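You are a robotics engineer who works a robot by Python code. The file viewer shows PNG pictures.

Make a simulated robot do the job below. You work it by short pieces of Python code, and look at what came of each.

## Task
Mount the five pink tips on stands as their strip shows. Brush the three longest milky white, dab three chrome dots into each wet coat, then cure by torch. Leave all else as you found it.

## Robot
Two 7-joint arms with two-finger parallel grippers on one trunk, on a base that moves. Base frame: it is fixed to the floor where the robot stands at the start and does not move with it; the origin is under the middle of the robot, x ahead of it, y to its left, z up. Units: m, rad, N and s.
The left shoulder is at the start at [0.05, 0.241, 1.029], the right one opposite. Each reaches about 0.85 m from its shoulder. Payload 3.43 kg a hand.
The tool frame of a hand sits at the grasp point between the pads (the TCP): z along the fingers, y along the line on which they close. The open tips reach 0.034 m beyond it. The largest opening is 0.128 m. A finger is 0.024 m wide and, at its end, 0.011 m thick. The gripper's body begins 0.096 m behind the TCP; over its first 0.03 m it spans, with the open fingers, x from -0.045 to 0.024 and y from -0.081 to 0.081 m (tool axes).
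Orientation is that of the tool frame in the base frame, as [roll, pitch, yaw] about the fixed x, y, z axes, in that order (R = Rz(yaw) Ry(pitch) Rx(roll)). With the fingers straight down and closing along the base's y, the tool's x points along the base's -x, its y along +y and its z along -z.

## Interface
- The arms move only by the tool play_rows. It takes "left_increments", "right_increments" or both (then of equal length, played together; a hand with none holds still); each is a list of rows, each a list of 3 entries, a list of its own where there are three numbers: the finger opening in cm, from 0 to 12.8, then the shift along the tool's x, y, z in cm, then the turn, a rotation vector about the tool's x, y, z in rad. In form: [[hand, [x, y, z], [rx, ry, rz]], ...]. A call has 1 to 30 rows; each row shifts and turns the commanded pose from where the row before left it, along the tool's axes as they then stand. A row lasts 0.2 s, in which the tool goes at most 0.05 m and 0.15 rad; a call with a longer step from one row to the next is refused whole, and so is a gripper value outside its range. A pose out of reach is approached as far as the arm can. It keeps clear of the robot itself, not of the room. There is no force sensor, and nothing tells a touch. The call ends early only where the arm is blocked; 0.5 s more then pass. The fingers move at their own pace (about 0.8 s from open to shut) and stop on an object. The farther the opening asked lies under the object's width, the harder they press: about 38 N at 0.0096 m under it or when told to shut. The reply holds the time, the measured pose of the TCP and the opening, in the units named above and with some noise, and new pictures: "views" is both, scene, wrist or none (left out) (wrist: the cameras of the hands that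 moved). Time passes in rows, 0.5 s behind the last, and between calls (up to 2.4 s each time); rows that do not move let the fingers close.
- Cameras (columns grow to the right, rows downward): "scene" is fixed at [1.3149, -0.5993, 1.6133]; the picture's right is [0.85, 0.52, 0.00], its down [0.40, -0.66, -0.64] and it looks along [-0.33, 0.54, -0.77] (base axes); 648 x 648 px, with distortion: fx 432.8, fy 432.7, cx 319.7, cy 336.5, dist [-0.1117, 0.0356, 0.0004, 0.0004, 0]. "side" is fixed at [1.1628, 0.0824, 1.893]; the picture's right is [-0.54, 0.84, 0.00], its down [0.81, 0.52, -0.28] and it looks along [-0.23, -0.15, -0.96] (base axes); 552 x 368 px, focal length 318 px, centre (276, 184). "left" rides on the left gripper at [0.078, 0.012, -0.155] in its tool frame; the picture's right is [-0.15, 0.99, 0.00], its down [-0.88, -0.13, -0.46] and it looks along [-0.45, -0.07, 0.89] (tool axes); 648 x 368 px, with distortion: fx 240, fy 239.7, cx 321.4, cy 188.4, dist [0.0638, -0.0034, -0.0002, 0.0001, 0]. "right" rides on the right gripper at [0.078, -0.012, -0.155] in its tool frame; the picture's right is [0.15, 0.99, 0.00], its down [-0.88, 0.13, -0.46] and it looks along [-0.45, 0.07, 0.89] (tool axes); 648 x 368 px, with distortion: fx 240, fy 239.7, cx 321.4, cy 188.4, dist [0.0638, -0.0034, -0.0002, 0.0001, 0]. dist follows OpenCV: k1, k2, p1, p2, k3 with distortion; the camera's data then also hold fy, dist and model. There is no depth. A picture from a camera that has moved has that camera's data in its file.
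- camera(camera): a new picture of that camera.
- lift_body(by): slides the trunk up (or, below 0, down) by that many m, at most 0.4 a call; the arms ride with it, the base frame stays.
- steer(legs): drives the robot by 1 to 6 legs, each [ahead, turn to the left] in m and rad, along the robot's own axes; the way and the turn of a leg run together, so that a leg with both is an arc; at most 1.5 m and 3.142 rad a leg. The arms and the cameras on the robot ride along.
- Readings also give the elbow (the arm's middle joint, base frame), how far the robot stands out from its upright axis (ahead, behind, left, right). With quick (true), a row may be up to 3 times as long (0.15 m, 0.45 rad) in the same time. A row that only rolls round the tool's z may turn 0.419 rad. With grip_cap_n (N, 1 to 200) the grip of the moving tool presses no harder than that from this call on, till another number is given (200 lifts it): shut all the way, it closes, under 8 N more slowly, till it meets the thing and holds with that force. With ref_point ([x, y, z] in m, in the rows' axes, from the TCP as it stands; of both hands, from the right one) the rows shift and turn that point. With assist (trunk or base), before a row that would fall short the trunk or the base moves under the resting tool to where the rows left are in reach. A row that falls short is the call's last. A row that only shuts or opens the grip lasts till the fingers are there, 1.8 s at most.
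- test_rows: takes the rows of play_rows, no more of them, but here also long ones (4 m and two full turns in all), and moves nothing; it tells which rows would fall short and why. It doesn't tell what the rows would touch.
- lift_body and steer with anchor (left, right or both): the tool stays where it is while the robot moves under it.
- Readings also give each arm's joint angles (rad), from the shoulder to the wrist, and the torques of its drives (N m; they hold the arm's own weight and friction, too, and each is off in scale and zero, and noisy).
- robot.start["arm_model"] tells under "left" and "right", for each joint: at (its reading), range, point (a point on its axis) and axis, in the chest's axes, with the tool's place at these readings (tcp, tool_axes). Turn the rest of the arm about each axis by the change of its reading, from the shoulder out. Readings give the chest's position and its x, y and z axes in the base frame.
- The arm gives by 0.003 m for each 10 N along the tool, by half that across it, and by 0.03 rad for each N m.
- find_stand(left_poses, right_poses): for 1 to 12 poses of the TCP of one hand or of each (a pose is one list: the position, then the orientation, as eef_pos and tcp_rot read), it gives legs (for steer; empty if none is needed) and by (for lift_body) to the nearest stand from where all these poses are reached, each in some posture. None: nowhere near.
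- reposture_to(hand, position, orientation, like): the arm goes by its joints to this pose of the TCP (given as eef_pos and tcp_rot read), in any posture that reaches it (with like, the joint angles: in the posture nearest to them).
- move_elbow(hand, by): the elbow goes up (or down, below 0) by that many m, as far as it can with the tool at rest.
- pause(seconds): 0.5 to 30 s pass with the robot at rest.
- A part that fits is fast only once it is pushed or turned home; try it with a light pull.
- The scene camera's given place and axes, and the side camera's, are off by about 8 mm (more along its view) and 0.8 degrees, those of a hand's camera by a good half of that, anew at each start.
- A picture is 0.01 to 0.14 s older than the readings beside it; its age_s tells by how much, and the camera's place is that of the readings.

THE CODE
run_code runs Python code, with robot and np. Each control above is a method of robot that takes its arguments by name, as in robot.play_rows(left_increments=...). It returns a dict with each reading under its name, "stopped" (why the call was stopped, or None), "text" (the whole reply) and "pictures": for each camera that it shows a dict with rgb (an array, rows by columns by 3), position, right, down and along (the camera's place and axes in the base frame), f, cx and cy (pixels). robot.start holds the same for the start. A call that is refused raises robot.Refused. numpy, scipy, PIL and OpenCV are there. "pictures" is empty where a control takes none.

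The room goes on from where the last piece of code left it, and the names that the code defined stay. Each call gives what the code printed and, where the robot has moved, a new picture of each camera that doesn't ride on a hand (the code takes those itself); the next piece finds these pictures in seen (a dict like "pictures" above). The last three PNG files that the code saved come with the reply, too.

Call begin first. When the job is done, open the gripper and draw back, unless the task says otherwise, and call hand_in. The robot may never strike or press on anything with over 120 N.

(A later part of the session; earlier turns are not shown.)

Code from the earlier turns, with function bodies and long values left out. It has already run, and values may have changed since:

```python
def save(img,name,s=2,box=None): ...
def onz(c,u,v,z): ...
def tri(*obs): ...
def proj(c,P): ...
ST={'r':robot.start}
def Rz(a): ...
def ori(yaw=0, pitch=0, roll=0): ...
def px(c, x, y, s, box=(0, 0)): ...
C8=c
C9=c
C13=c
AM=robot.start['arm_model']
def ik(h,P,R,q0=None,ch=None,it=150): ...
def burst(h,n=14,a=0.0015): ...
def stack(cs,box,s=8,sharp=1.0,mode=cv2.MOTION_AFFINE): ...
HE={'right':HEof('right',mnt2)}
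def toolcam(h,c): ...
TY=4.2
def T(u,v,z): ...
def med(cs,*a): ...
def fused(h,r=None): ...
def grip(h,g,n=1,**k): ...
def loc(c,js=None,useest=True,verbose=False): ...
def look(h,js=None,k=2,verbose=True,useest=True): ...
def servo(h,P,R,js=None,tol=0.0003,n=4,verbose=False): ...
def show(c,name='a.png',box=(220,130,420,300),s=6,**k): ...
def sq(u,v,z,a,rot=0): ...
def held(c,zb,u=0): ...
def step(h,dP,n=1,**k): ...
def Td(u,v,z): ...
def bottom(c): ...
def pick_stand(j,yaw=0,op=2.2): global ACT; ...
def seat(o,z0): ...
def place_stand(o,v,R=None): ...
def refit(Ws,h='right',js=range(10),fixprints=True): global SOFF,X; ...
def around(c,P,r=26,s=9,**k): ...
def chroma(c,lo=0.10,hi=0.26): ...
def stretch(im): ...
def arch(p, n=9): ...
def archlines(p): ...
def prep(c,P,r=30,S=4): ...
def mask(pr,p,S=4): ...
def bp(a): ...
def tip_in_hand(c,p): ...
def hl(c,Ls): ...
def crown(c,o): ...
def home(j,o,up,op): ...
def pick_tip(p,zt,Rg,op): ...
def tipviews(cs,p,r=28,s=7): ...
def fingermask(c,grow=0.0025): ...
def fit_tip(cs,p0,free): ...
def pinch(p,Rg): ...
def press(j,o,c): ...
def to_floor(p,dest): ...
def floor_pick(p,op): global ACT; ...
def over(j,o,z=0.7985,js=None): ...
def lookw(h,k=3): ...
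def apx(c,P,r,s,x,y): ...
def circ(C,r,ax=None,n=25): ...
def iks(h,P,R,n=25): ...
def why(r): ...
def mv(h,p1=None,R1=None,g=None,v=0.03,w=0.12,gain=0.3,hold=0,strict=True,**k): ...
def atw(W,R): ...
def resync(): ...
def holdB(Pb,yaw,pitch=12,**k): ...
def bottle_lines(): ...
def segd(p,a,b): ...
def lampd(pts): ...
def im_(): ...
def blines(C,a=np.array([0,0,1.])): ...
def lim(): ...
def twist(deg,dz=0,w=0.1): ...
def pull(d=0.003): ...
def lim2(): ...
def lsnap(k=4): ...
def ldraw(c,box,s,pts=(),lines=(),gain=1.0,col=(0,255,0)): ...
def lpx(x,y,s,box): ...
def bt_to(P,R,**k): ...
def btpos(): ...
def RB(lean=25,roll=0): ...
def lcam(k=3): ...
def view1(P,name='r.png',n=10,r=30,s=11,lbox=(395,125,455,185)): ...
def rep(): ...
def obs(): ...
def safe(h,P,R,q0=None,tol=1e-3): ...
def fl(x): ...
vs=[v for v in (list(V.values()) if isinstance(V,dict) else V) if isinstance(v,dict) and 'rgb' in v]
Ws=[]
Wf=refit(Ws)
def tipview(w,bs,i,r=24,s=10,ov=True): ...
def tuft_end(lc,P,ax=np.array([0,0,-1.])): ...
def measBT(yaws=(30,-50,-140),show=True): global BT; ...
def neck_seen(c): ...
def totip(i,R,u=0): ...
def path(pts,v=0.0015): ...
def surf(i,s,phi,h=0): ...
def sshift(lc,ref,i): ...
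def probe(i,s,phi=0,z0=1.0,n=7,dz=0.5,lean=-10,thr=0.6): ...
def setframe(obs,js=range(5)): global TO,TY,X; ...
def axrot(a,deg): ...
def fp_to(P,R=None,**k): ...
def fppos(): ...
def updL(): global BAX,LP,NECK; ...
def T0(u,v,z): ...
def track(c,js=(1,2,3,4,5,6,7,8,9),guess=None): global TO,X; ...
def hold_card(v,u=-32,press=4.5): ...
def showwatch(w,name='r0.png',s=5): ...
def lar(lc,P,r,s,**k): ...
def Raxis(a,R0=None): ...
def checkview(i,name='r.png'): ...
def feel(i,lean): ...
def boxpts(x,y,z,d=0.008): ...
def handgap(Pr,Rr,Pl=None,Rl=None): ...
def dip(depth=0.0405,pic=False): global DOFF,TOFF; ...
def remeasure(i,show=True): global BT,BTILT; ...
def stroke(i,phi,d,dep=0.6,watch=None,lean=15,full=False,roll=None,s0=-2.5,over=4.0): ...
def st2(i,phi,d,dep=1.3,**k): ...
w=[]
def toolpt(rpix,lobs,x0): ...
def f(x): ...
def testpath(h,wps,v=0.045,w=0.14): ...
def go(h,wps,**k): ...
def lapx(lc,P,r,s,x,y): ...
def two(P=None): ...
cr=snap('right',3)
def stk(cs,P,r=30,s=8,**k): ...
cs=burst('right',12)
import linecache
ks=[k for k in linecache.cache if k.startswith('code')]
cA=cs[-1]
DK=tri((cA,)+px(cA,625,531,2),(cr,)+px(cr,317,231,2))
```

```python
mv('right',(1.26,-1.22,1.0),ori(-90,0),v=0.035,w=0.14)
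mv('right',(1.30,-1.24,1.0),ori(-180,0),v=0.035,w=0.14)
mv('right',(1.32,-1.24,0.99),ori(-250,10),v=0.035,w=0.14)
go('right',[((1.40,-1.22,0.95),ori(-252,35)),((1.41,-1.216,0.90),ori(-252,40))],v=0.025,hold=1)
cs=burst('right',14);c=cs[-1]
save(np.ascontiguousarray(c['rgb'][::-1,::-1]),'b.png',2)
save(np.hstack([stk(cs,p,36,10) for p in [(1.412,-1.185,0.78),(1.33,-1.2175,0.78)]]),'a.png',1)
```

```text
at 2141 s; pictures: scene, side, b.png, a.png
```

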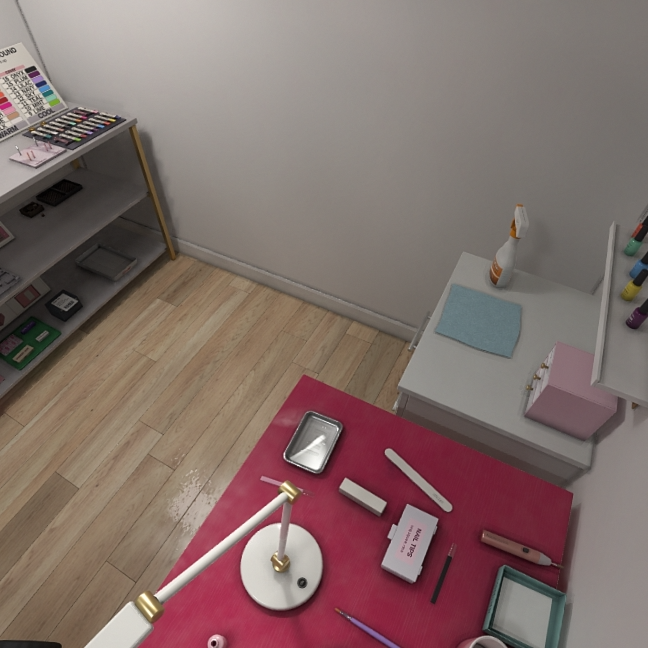

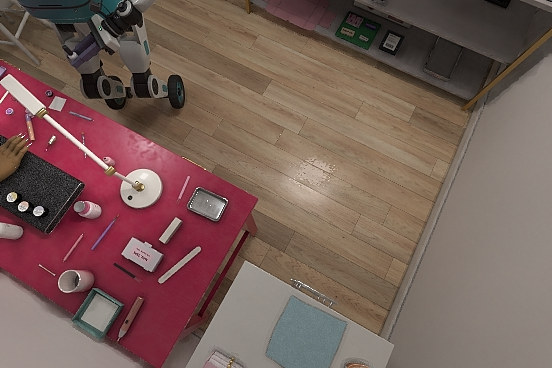

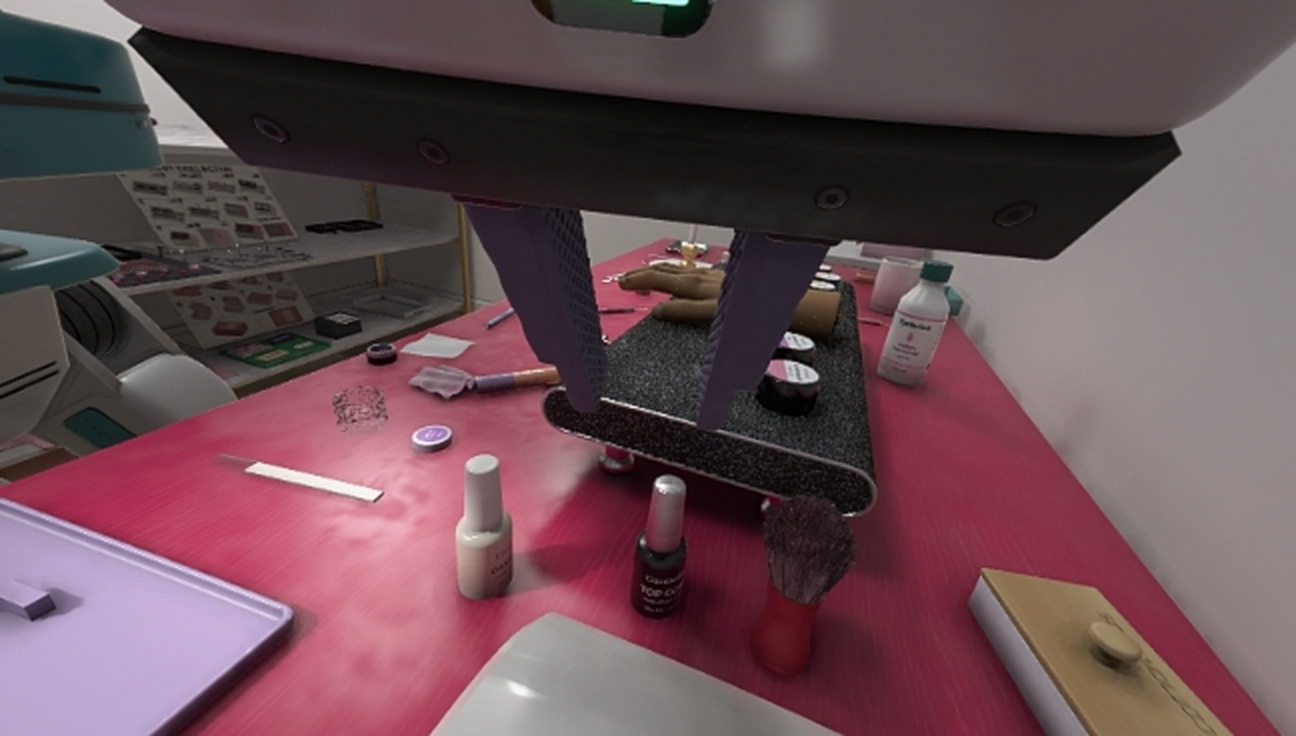

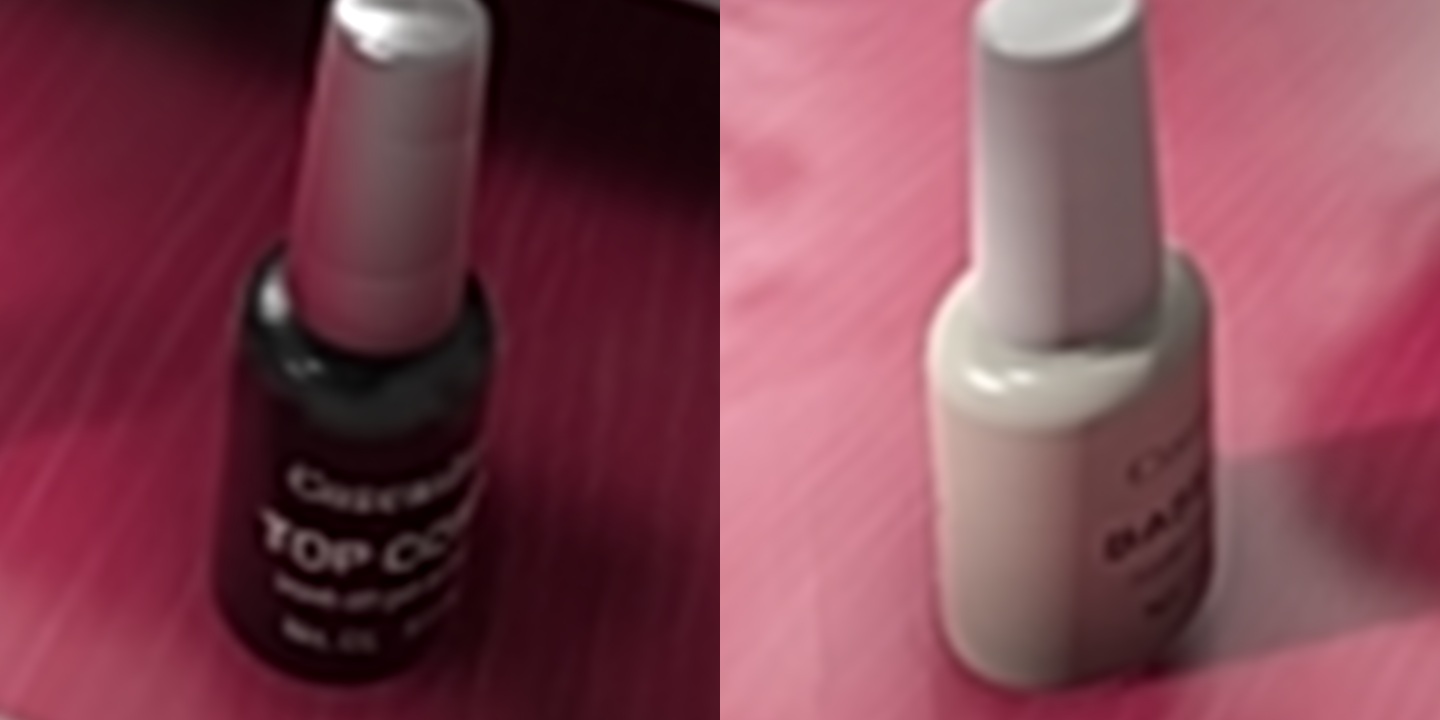

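```python
go('right',[((1.40,-1.22,0.95),ori(-252,35)),((1.30,-1.28,0.97),ori(-220,10))],v=0.03)
print(T(0,0,0.795),TY)
for P,R in[(T(-10,15,0.85),ori(TY-180,20)),(T(-35,15,0.845),ori(TY-180,35))]:
    q,e,pts=ik('right',P,R);print(q.round(2),round(e,4))
go('right',[((1.2,-1.38,0.93),ori(TY-180,10)),(T(-35,15,0.85),ori(TY-180,30))],v=0.03,hold=1)
c=look('right',None,k=2)
cs=burst('right',20);c=cs[-1]
save(np.ascontiguousarray(c['rgb'][::-1,::-1]),'b.png',2)
u,v=proj(c,T(0,0,0.79));x,y=int(647-u),int(367-v)
A=stack(cs,(x-110,y-45,x+110,min(y+45,367)),7);save(A,'a.png',1)
```

```text
[ 1.1427 -1.4112  0.795 ] 6.453728252169469
[ 1.44  1.65 -1.65  2.09 -1.39  1.6   0.91] 0.0
[ 1.37  1.56 -1.68  1.95 -1.22  1.69  0.85] 0.0
loc [-33.2328  15.4424   0.8506] est diff [1.13 0.2  0.44] feat [] rms 0.58
at 2158 s; pictures: scene, side, b.png, a.png
```

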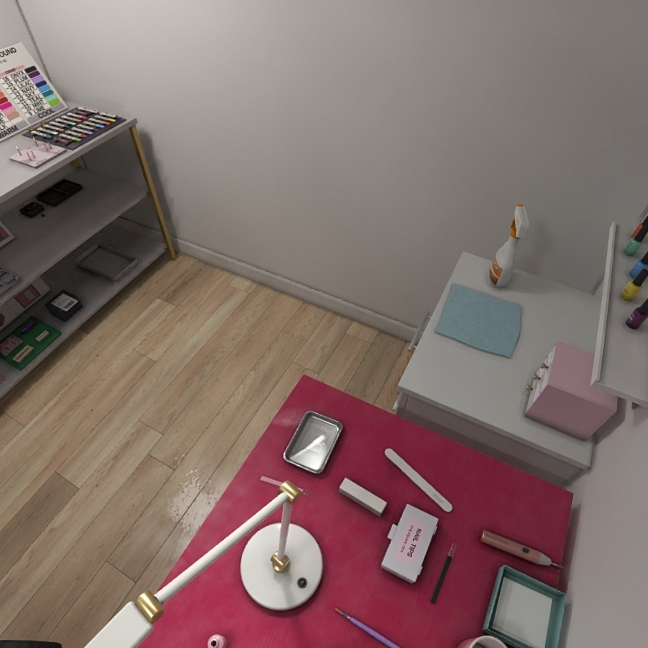

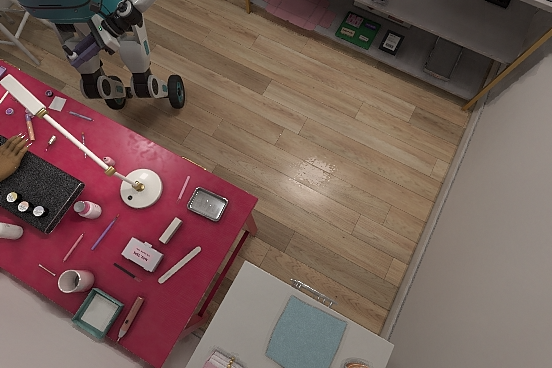

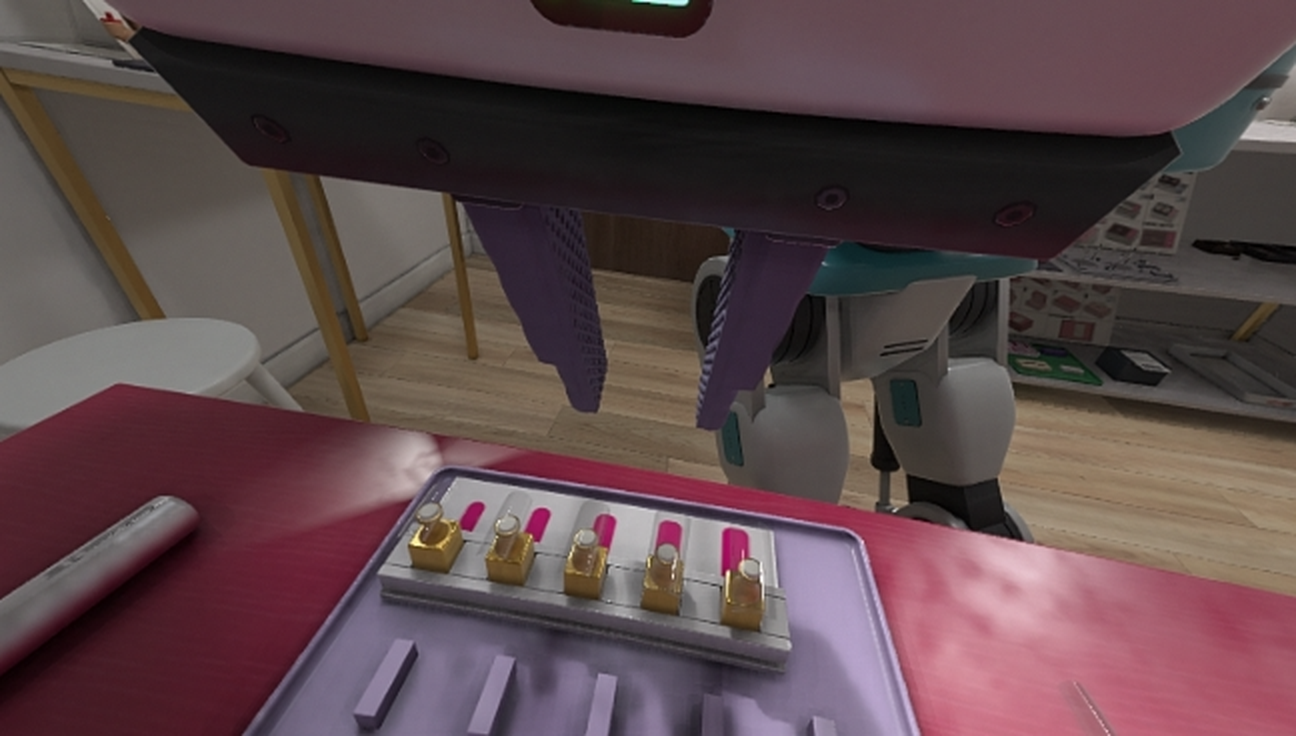

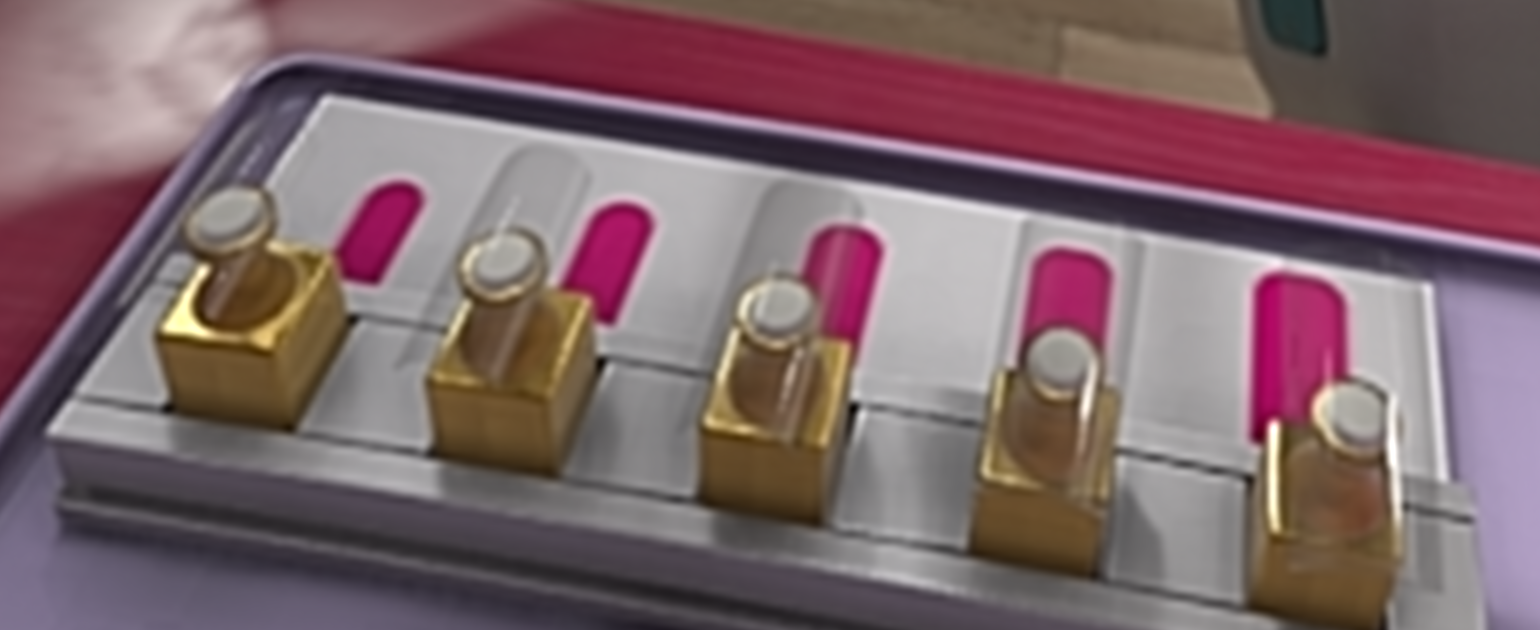

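```python
mv('right',(1.17,-1.33,0.95),ori(-160,5),v=0.03)
mv('right',(1.15,-1.15,0.95),ori(-80,0),v=0.035,w=0.14)
go('right',[((1.10,-0.99,0.88),ori(0,0))],v=0.035,w=0.14,hold=1)
D1=lookw('right',3);save(np.ascontiguousarray(D1['rgb'][::-1,::-1]),'a.png',2)
go('right',[((1.09,-0.92,0.84),ori(0,15))],v=0.025,hold=1)
D2=lookw('right',3);save(np.ascontiguousarray(D2['rgb'][::-1,::-1]),'b.png',2)
go('right',[((1.07,-0.98,0.85),ori(-75,15))],v=0.025,hold=1)
D3=lookw('right',3);save(np.ascontiguousarray(D3['rgb'][::-1,::-1]),'c.png',2)
print(D3['q'])
```

```text
[ 1.471  0.105 -1.618  1.431 -1.637  1.763  0.099]
at 2170 s; pictures: scene, side, a.png, b.png, c.png
```

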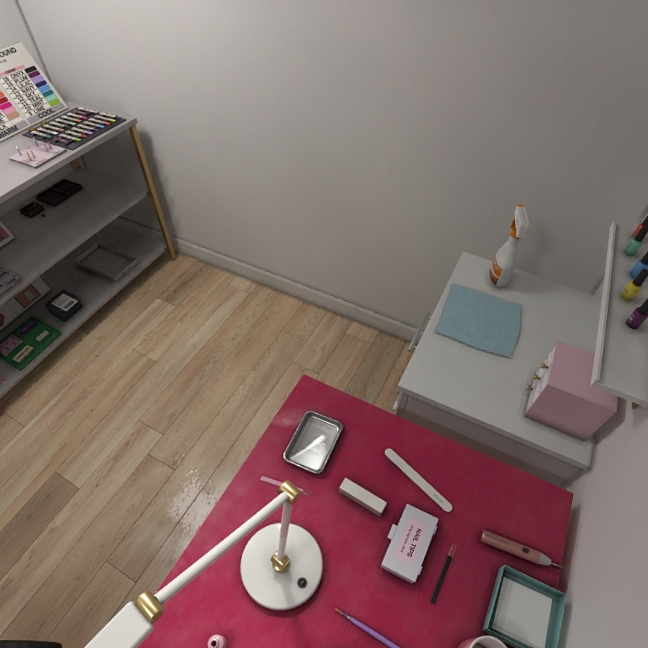

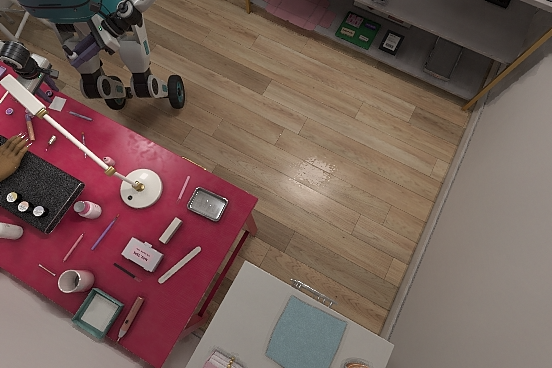

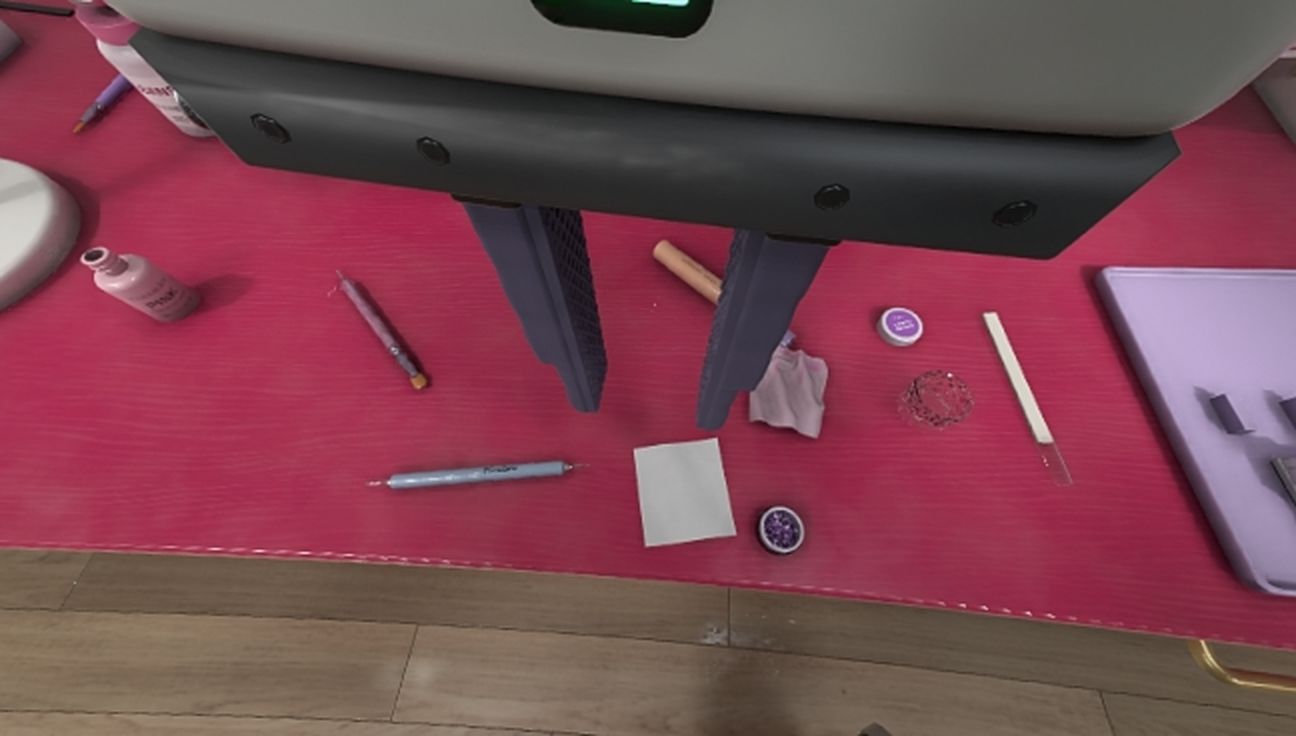

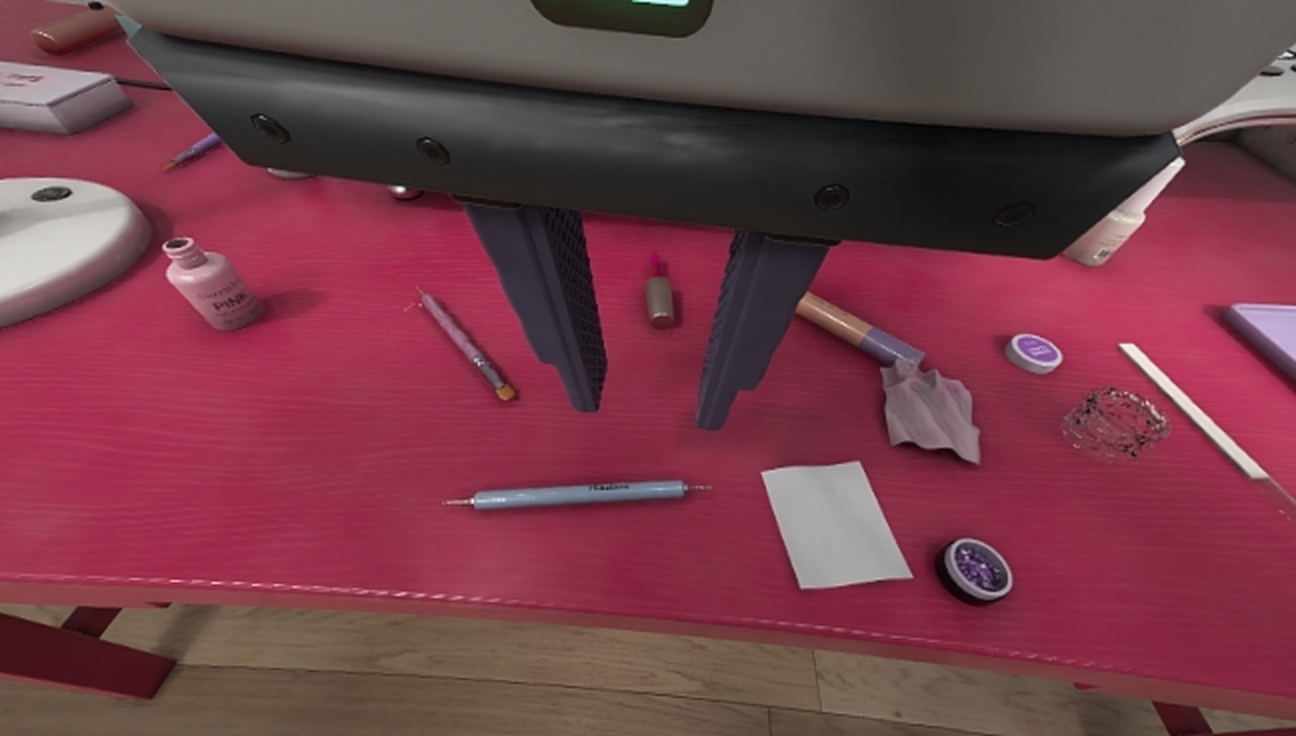

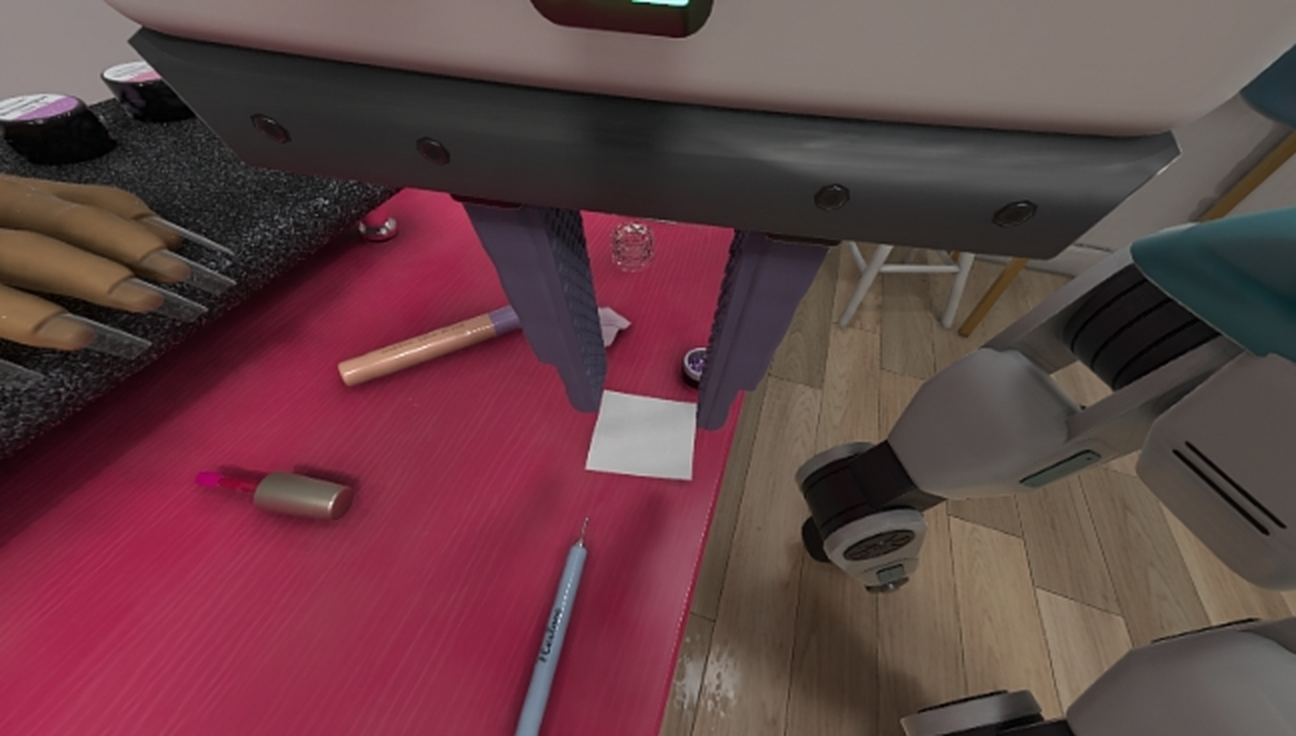

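```python
EA=onz(D2,*px(D2,711,487,2),0.754);EB=onz(D2,*px(D2,443,503,2),0.754);JAR=onz(D2,*px(D2,978,568,2),0.765);print(EA,EB,JAR)
save(np.vstack([np.hstack([around(c,P,20,12) for P in (EA,EB,JAR)]) for c in (D1,D2)]+[np.hstack([around(D3,P,20,12) for P in (EA,(EA+EB)/2,JAR)])]),'a.png',1)
for n in ['W','WC','Wt','W2','W3','WC3','BV','Bl','Ws','Wf','bs','vs']:
    l=globals()[n];print(n,len(l),l[0].get('h'),np.round(l[0].get('P',0),3))
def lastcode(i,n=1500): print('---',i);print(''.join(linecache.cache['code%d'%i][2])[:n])
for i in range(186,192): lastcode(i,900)
```

```text
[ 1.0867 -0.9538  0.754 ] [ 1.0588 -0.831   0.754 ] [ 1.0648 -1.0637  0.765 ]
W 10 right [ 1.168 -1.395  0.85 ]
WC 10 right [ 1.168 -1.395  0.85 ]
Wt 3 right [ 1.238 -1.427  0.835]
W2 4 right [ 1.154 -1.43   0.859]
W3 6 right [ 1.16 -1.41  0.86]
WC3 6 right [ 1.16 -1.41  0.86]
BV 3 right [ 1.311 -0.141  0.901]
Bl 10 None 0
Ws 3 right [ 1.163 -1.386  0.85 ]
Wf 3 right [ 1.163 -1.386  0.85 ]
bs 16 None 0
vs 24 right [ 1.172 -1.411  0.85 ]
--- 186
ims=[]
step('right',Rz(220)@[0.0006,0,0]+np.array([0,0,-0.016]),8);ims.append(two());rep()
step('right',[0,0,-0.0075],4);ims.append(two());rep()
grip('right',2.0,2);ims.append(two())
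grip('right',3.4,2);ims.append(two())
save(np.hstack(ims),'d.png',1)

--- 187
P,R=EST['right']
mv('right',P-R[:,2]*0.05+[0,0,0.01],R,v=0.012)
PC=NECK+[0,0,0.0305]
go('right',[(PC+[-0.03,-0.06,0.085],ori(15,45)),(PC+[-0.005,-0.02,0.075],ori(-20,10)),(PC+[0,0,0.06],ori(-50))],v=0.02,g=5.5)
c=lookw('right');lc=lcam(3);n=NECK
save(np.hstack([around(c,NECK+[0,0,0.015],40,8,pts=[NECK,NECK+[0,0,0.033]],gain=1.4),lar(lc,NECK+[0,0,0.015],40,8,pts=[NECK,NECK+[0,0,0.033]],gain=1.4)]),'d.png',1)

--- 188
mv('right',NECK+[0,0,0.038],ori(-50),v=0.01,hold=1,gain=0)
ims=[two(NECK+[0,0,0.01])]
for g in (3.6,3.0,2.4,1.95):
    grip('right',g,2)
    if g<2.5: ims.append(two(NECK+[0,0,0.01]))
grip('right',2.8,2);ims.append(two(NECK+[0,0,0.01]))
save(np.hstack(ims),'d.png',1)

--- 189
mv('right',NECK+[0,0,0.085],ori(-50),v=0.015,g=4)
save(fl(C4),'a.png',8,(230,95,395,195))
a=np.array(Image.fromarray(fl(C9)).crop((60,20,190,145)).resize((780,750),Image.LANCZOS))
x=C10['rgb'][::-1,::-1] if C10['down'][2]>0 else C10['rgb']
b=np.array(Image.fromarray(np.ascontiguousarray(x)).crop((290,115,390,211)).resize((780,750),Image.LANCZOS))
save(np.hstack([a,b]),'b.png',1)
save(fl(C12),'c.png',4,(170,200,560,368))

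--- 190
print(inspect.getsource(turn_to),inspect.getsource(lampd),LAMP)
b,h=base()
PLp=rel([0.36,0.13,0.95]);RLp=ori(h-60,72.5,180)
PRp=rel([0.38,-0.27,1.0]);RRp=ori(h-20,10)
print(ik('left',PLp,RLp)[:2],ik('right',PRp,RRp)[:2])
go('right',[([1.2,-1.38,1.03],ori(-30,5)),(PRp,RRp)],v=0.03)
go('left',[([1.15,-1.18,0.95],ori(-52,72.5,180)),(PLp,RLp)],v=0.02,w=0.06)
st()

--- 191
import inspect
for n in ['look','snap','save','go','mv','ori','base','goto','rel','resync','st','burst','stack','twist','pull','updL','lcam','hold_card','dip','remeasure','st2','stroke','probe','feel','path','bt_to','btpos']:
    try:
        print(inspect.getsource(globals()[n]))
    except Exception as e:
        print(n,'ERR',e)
at 2170 s; pictures: a.png
```

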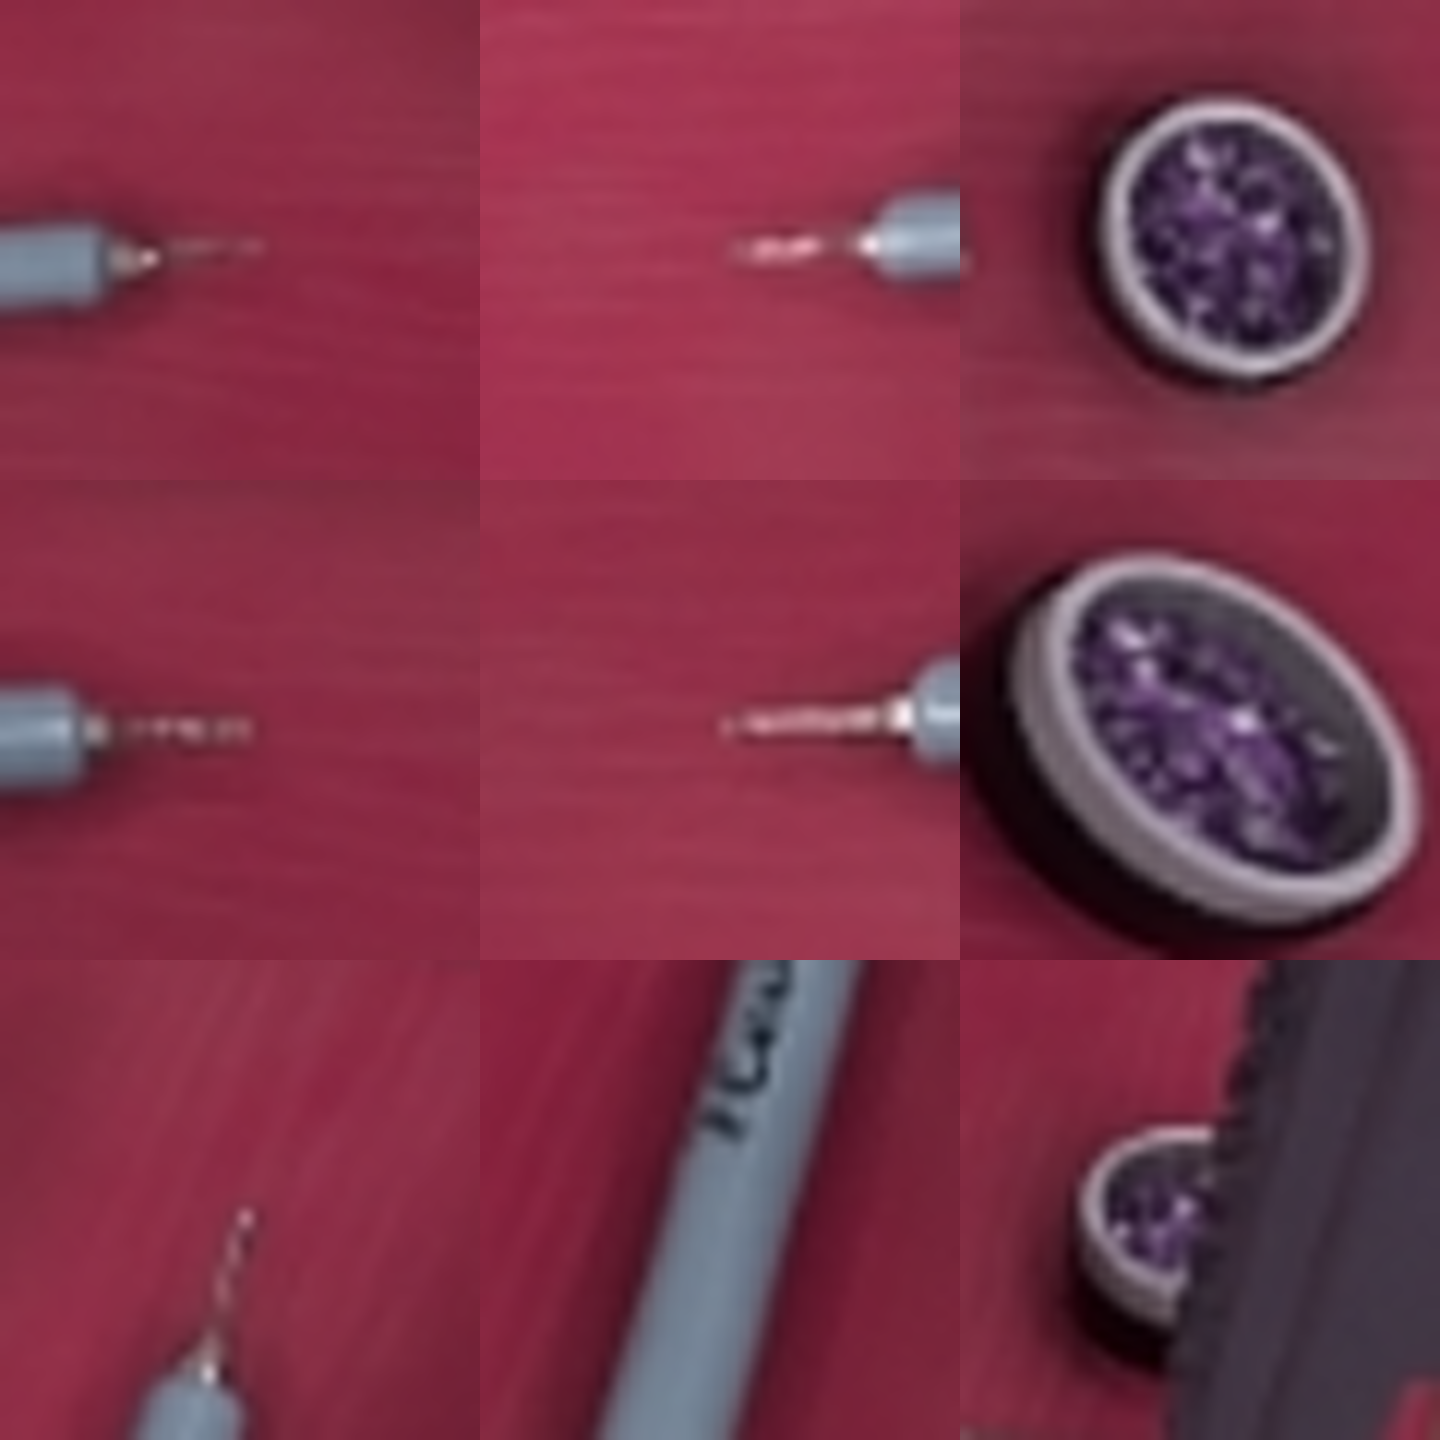

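```python
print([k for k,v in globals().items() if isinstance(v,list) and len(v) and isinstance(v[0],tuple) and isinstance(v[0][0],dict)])
ims=[]
for c_ in [Ws[0],Wf[0],vs[0],vs[-1]]:
    tc=toolcam('right',c_);ims.append(around(tc,np.array([0,0,0.062]),24,8))
row2=[around(D3,onz(D3,*px(D3,225,484,2),0.755),24,8),around(D2,onz(D2,*px(D2,657,270,2),0.755),24,8),around(D2,onz(D2,*px(D2,190,255,2),0.79),24,8),around(D2,onz(D2,*px(D2,425,300,2),0.755),24,8)]
save(np.vstack([np.hstack(ims),np.hstack(row2)]),'a.png',1)
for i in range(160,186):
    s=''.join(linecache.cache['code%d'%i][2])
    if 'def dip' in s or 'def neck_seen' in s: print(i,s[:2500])
```

```text
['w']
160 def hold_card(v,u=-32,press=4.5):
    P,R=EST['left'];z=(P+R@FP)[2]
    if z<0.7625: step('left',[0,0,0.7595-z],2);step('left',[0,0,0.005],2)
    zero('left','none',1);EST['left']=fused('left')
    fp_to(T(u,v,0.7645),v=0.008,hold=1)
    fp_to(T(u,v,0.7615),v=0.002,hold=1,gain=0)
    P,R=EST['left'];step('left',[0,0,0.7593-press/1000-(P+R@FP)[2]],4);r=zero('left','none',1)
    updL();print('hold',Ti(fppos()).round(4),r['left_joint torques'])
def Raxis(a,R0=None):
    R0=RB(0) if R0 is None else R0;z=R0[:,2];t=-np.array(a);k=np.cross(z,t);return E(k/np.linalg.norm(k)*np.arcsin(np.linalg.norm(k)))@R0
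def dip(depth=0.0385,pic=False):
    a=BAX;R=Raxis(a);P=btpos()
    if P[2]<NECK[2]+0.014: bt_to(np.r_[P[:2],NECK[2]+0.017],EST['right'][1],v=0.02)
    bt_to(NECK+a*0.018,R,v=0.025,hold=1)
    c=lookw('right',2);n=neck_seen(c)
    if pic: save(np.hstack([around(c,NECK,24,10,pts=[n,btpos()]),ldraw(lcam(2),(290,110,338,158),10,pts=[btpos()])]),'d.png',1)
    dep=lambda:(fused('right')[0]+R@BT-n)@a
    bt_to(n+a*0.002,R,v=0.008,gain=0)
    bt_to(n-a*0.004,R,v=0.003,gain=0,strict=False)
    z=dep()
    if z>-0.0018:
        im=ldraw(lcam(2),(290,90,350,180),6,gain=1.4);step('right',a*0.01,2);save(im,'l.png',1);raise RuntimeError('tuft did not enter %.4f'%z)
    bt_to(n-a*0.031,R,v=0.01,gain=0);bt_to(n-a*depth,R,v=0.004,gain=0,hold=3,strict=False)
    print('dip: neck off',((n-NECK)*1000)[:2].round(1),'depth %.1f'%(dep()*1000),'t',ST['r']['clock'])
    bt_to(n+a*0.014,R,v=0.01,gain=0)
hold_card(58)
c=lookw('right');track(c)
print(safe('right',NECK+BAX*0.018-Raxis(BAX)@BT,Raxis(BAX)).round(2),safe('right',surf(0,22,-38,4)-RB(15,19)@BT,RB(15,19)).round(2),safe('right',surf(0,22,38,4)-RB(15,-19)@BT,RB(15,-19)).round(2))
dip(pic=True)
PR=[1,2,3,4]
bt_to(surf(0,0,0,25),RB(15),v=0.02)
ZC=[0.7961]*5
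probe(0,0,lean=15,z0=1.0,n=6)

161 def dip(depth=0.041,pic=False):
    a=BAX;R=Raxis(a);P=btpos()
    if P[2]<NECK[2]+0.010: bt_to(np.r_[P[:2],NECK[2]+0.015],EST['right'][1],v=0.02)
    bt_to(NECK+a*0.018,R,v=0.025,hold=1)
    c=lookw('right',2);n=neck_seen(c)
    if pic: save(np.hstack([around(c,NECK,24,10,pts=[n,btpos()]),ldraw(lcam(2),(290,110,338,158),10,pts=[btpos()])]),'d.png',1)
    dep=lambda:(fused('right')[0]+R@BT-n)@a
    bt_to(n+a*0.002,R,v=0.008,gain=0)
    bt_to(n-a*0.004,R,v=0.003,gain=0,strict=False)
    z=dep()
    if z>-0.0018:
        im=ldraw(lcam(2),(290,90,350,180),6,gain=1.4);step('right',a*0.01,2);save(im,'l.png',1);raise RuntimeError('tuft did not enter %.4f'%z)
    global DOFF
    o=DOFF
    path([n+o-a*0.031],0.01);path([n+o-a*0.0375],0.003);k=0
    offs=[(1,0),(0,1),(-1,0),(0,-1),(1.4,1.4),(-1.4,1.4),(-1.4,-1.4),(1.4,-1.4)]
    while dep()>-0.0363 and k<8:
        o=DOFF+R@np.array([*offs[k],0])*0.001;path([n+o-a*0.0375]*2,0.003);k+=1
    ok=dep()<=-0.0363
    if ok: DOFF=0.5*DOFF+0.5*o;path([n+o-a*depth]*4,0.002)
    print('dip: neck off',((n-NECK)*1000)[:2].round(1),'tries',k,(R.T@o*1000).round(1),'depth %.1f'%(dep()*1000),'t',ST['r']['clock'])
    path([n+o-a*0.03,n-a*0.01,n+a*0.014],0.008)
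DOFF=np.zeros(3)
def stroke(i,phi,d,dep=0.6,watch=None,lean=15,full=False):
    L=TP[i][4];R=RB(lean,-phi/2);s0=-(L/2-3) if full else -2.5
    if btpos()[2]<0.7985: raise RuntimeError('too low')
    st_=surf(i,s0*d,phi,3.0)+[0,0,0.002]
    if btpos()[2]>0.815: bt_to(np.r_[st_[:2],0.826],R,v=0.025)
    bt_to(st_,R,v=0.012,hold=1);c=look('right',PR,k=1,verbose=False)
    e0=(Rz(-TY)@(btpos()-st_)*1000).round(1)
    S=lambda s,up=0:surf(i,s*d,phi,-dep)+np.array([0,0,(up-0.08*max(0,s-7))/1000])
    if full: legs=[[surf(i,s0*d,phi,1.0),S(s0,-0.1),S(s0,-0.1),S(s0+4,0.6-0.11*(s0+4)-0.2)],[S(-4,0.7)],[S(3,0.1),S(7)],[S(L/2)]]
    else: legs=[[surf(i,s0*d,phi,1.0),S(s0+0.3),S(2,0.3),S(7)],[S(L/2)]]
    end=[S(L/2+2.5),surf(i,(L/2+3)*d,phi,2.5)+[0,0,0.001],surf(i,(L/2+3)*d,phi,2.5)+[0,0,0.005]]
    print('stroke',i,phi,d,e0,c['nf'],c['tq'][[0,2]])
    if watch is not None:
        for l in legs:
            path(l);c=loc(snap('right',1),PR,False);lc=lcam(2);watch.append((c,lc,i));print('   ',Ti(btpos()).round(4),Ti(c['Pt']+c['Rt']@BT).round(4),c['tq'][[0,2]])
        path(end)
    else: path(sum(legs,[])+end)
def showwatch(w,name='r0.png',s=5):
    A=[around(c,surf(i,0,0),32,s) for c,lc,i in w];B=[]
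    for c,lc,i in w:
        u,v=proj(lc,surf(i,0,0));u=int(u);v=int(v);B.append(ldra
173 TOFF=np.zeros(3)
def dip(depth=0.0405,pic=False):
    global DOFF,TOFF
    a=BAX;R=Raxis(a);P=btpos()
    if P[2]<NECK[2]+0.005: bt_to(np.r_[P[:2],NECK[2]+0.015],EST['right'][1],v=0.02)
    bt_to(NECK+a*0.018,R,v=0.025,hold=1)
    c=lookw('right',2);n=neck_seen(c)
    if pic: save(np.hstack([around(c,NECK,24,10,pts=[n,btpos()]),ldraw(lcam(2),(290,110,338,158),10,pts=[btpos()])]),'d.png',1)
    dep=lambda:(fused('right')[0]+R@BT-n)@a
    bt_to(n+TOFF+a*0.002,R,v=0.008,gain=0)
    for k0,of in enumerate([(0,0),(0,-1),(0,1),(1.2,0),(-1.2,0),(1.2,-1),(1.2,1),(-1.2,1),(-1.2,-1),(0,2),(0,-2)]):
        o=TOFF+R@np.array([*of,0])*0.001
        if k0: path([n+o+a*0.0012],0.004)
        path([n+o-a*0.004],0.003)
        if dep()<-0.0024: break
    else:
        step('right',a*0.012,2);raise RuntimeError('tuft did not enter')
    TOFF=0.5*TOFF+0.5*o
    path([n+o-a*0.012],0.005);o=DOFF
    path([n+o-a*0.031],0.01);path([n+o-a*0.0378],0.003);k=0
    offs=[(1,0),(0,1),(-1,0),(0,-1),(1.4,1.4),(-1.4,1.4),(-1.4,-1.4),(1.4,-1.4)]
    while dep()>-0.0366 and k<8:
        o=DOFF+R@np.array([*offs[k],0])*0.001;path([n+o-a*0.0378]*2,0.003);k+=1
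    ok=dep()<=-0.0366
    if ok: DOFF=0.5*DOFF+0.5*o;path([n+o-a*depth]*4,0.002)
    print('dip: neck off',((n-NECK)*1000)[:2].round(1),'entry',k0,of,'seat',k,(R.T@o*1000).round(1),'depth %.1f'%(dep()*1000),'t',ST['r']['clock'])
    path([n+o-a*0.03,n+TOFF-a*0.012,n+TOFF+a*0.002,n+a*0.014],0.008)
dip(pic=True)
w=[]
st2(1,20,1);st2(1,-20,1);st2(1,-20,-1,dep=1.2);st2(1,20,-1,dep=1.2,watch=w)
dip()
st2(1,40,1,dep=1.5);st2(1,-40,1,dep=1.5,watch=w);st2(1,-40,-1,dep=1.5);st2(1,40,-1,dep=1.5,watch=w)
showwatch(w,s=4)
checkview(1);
at 2170 s; pictures: a.png
```

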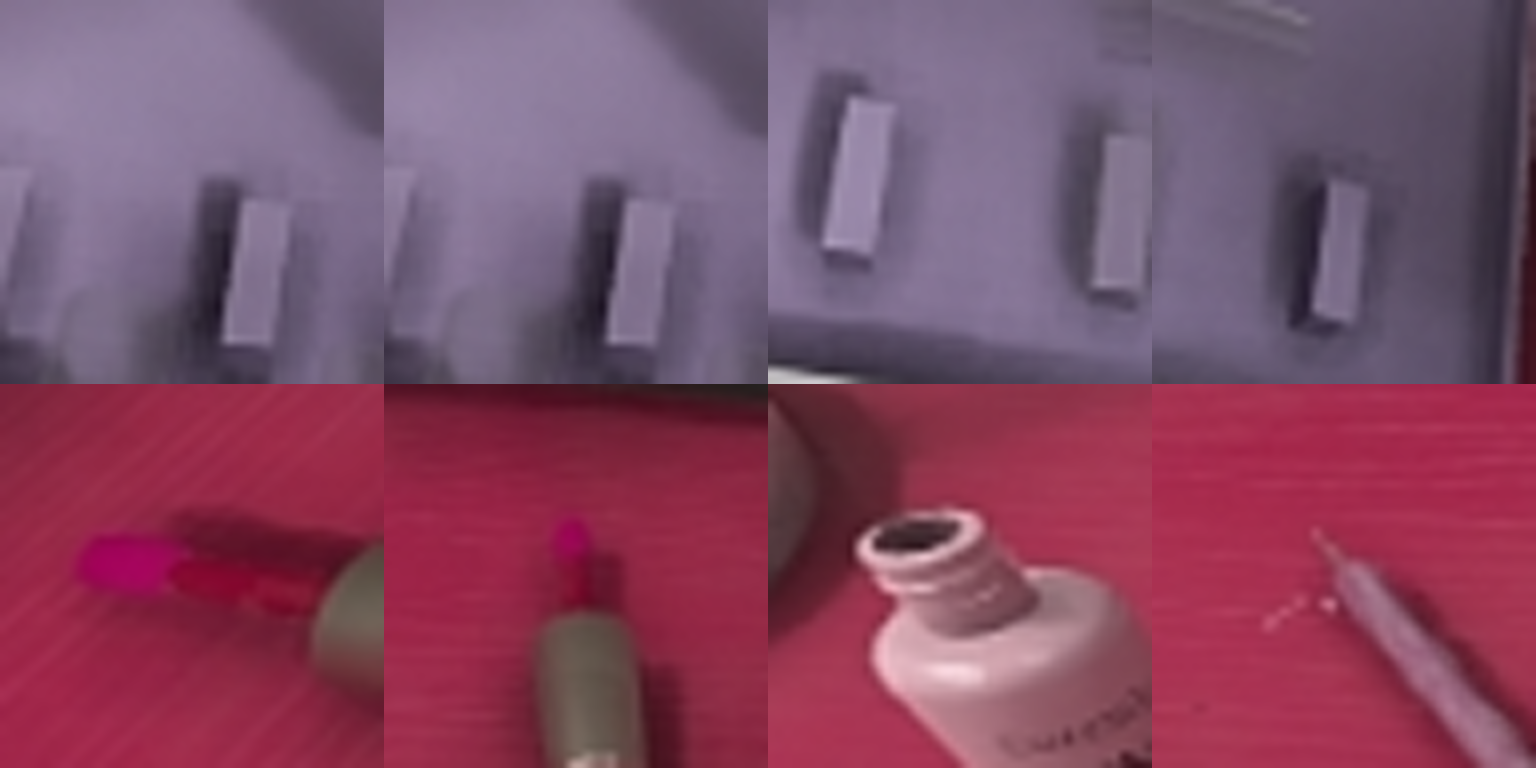

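```python
ims=[]
for c_,lc_,i_ in w[:4]:
    tc=toolcam('right',c_);ims.append(around(tc,np.array([0,0,0.062]),24,8))
save(np.hstack(ims),'a.png',1)
go('right',[((1.10,-1.02,0.92),ori(-40,10)),((1.25,-1.2,0.95),ori(-10,20))],v=0.03)
for P,R in [((1.40,-1.345,0.885),ori(-5,50)),((1.36,-1.345,0.87),ori(0,45)),((1.35,-1.33,0.85),ori(-15,40))]:
    q,e,pts=ik('right',P,R);print(q.round(2),round(e,4),(np.array(P)+R@HE['right'][0]).round(3))
```

```text
[ 1.47  1.44 -1.78  2.02 -2.64  1.18 -1.53] 0.0 [ 1.229 -1.341  0.926]
[ 1.45  1.52 -1.79  2.13 -2.58  1.13 -1.61] 0.0 [ 1.194 -1.356  0.926]
[ 1.45  1.33 -1.78  2.05 -2.47  1.38 -1.37] 0.0 [ 1.192 -1.299  0.92 ]
at 2174 s; pictures: scene, side, a.png
```

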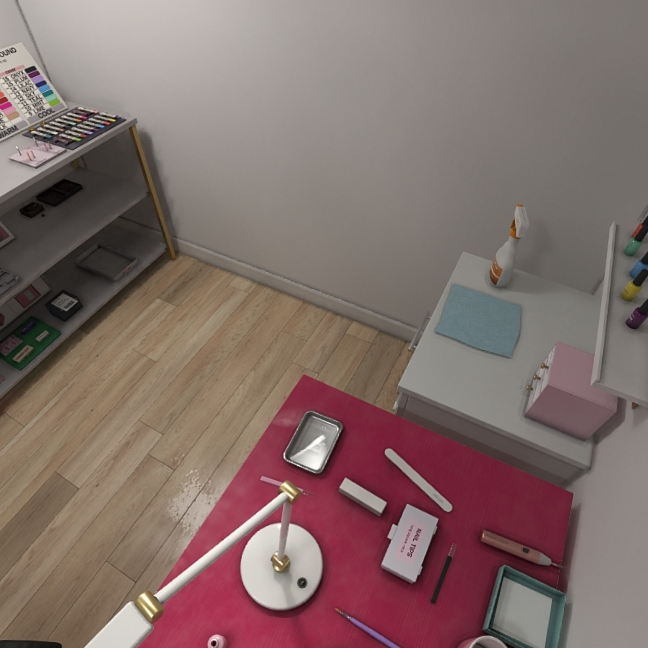

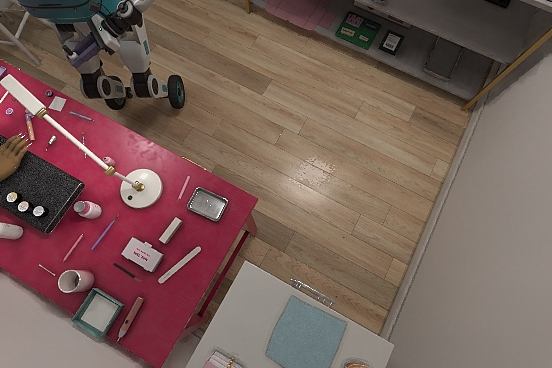

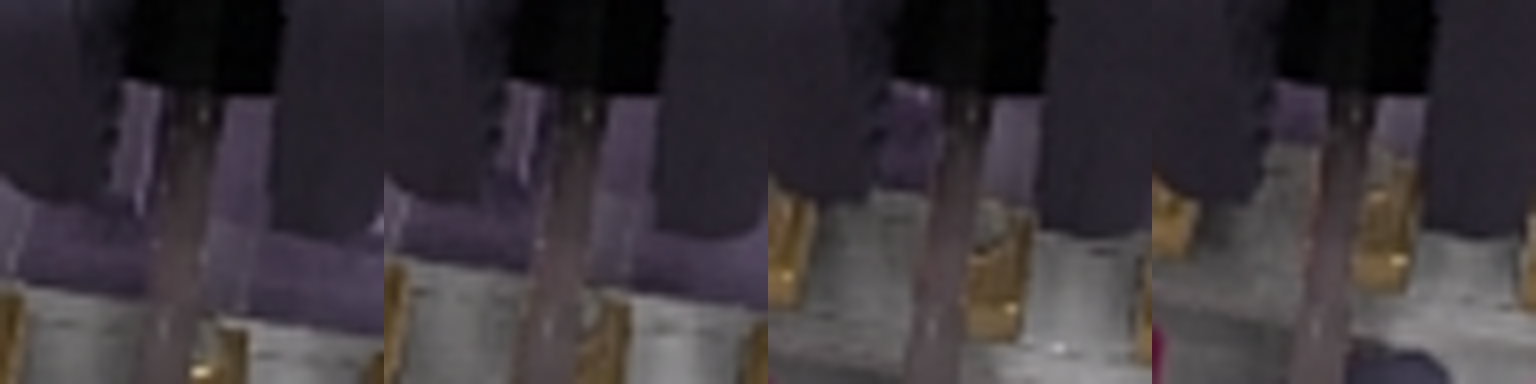

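```python
go('right',[((1.32,-1.34,0.93),ori(0,40)),((1.335,-1.36,0.872),ori(0,48))],v=0.02,g=7,hold=1)
c=lookw('right',3);save(np.clip(c['rgb'][::-1,::-1]*1.3,0,255).astype(np.uint8),'a.png',2)
go('right',[((1.30,-1.34,0.94),ori(0,30))],v=0.025,g=4)
```

```text
at 2179 s; pictures: scene, side, a.png
```

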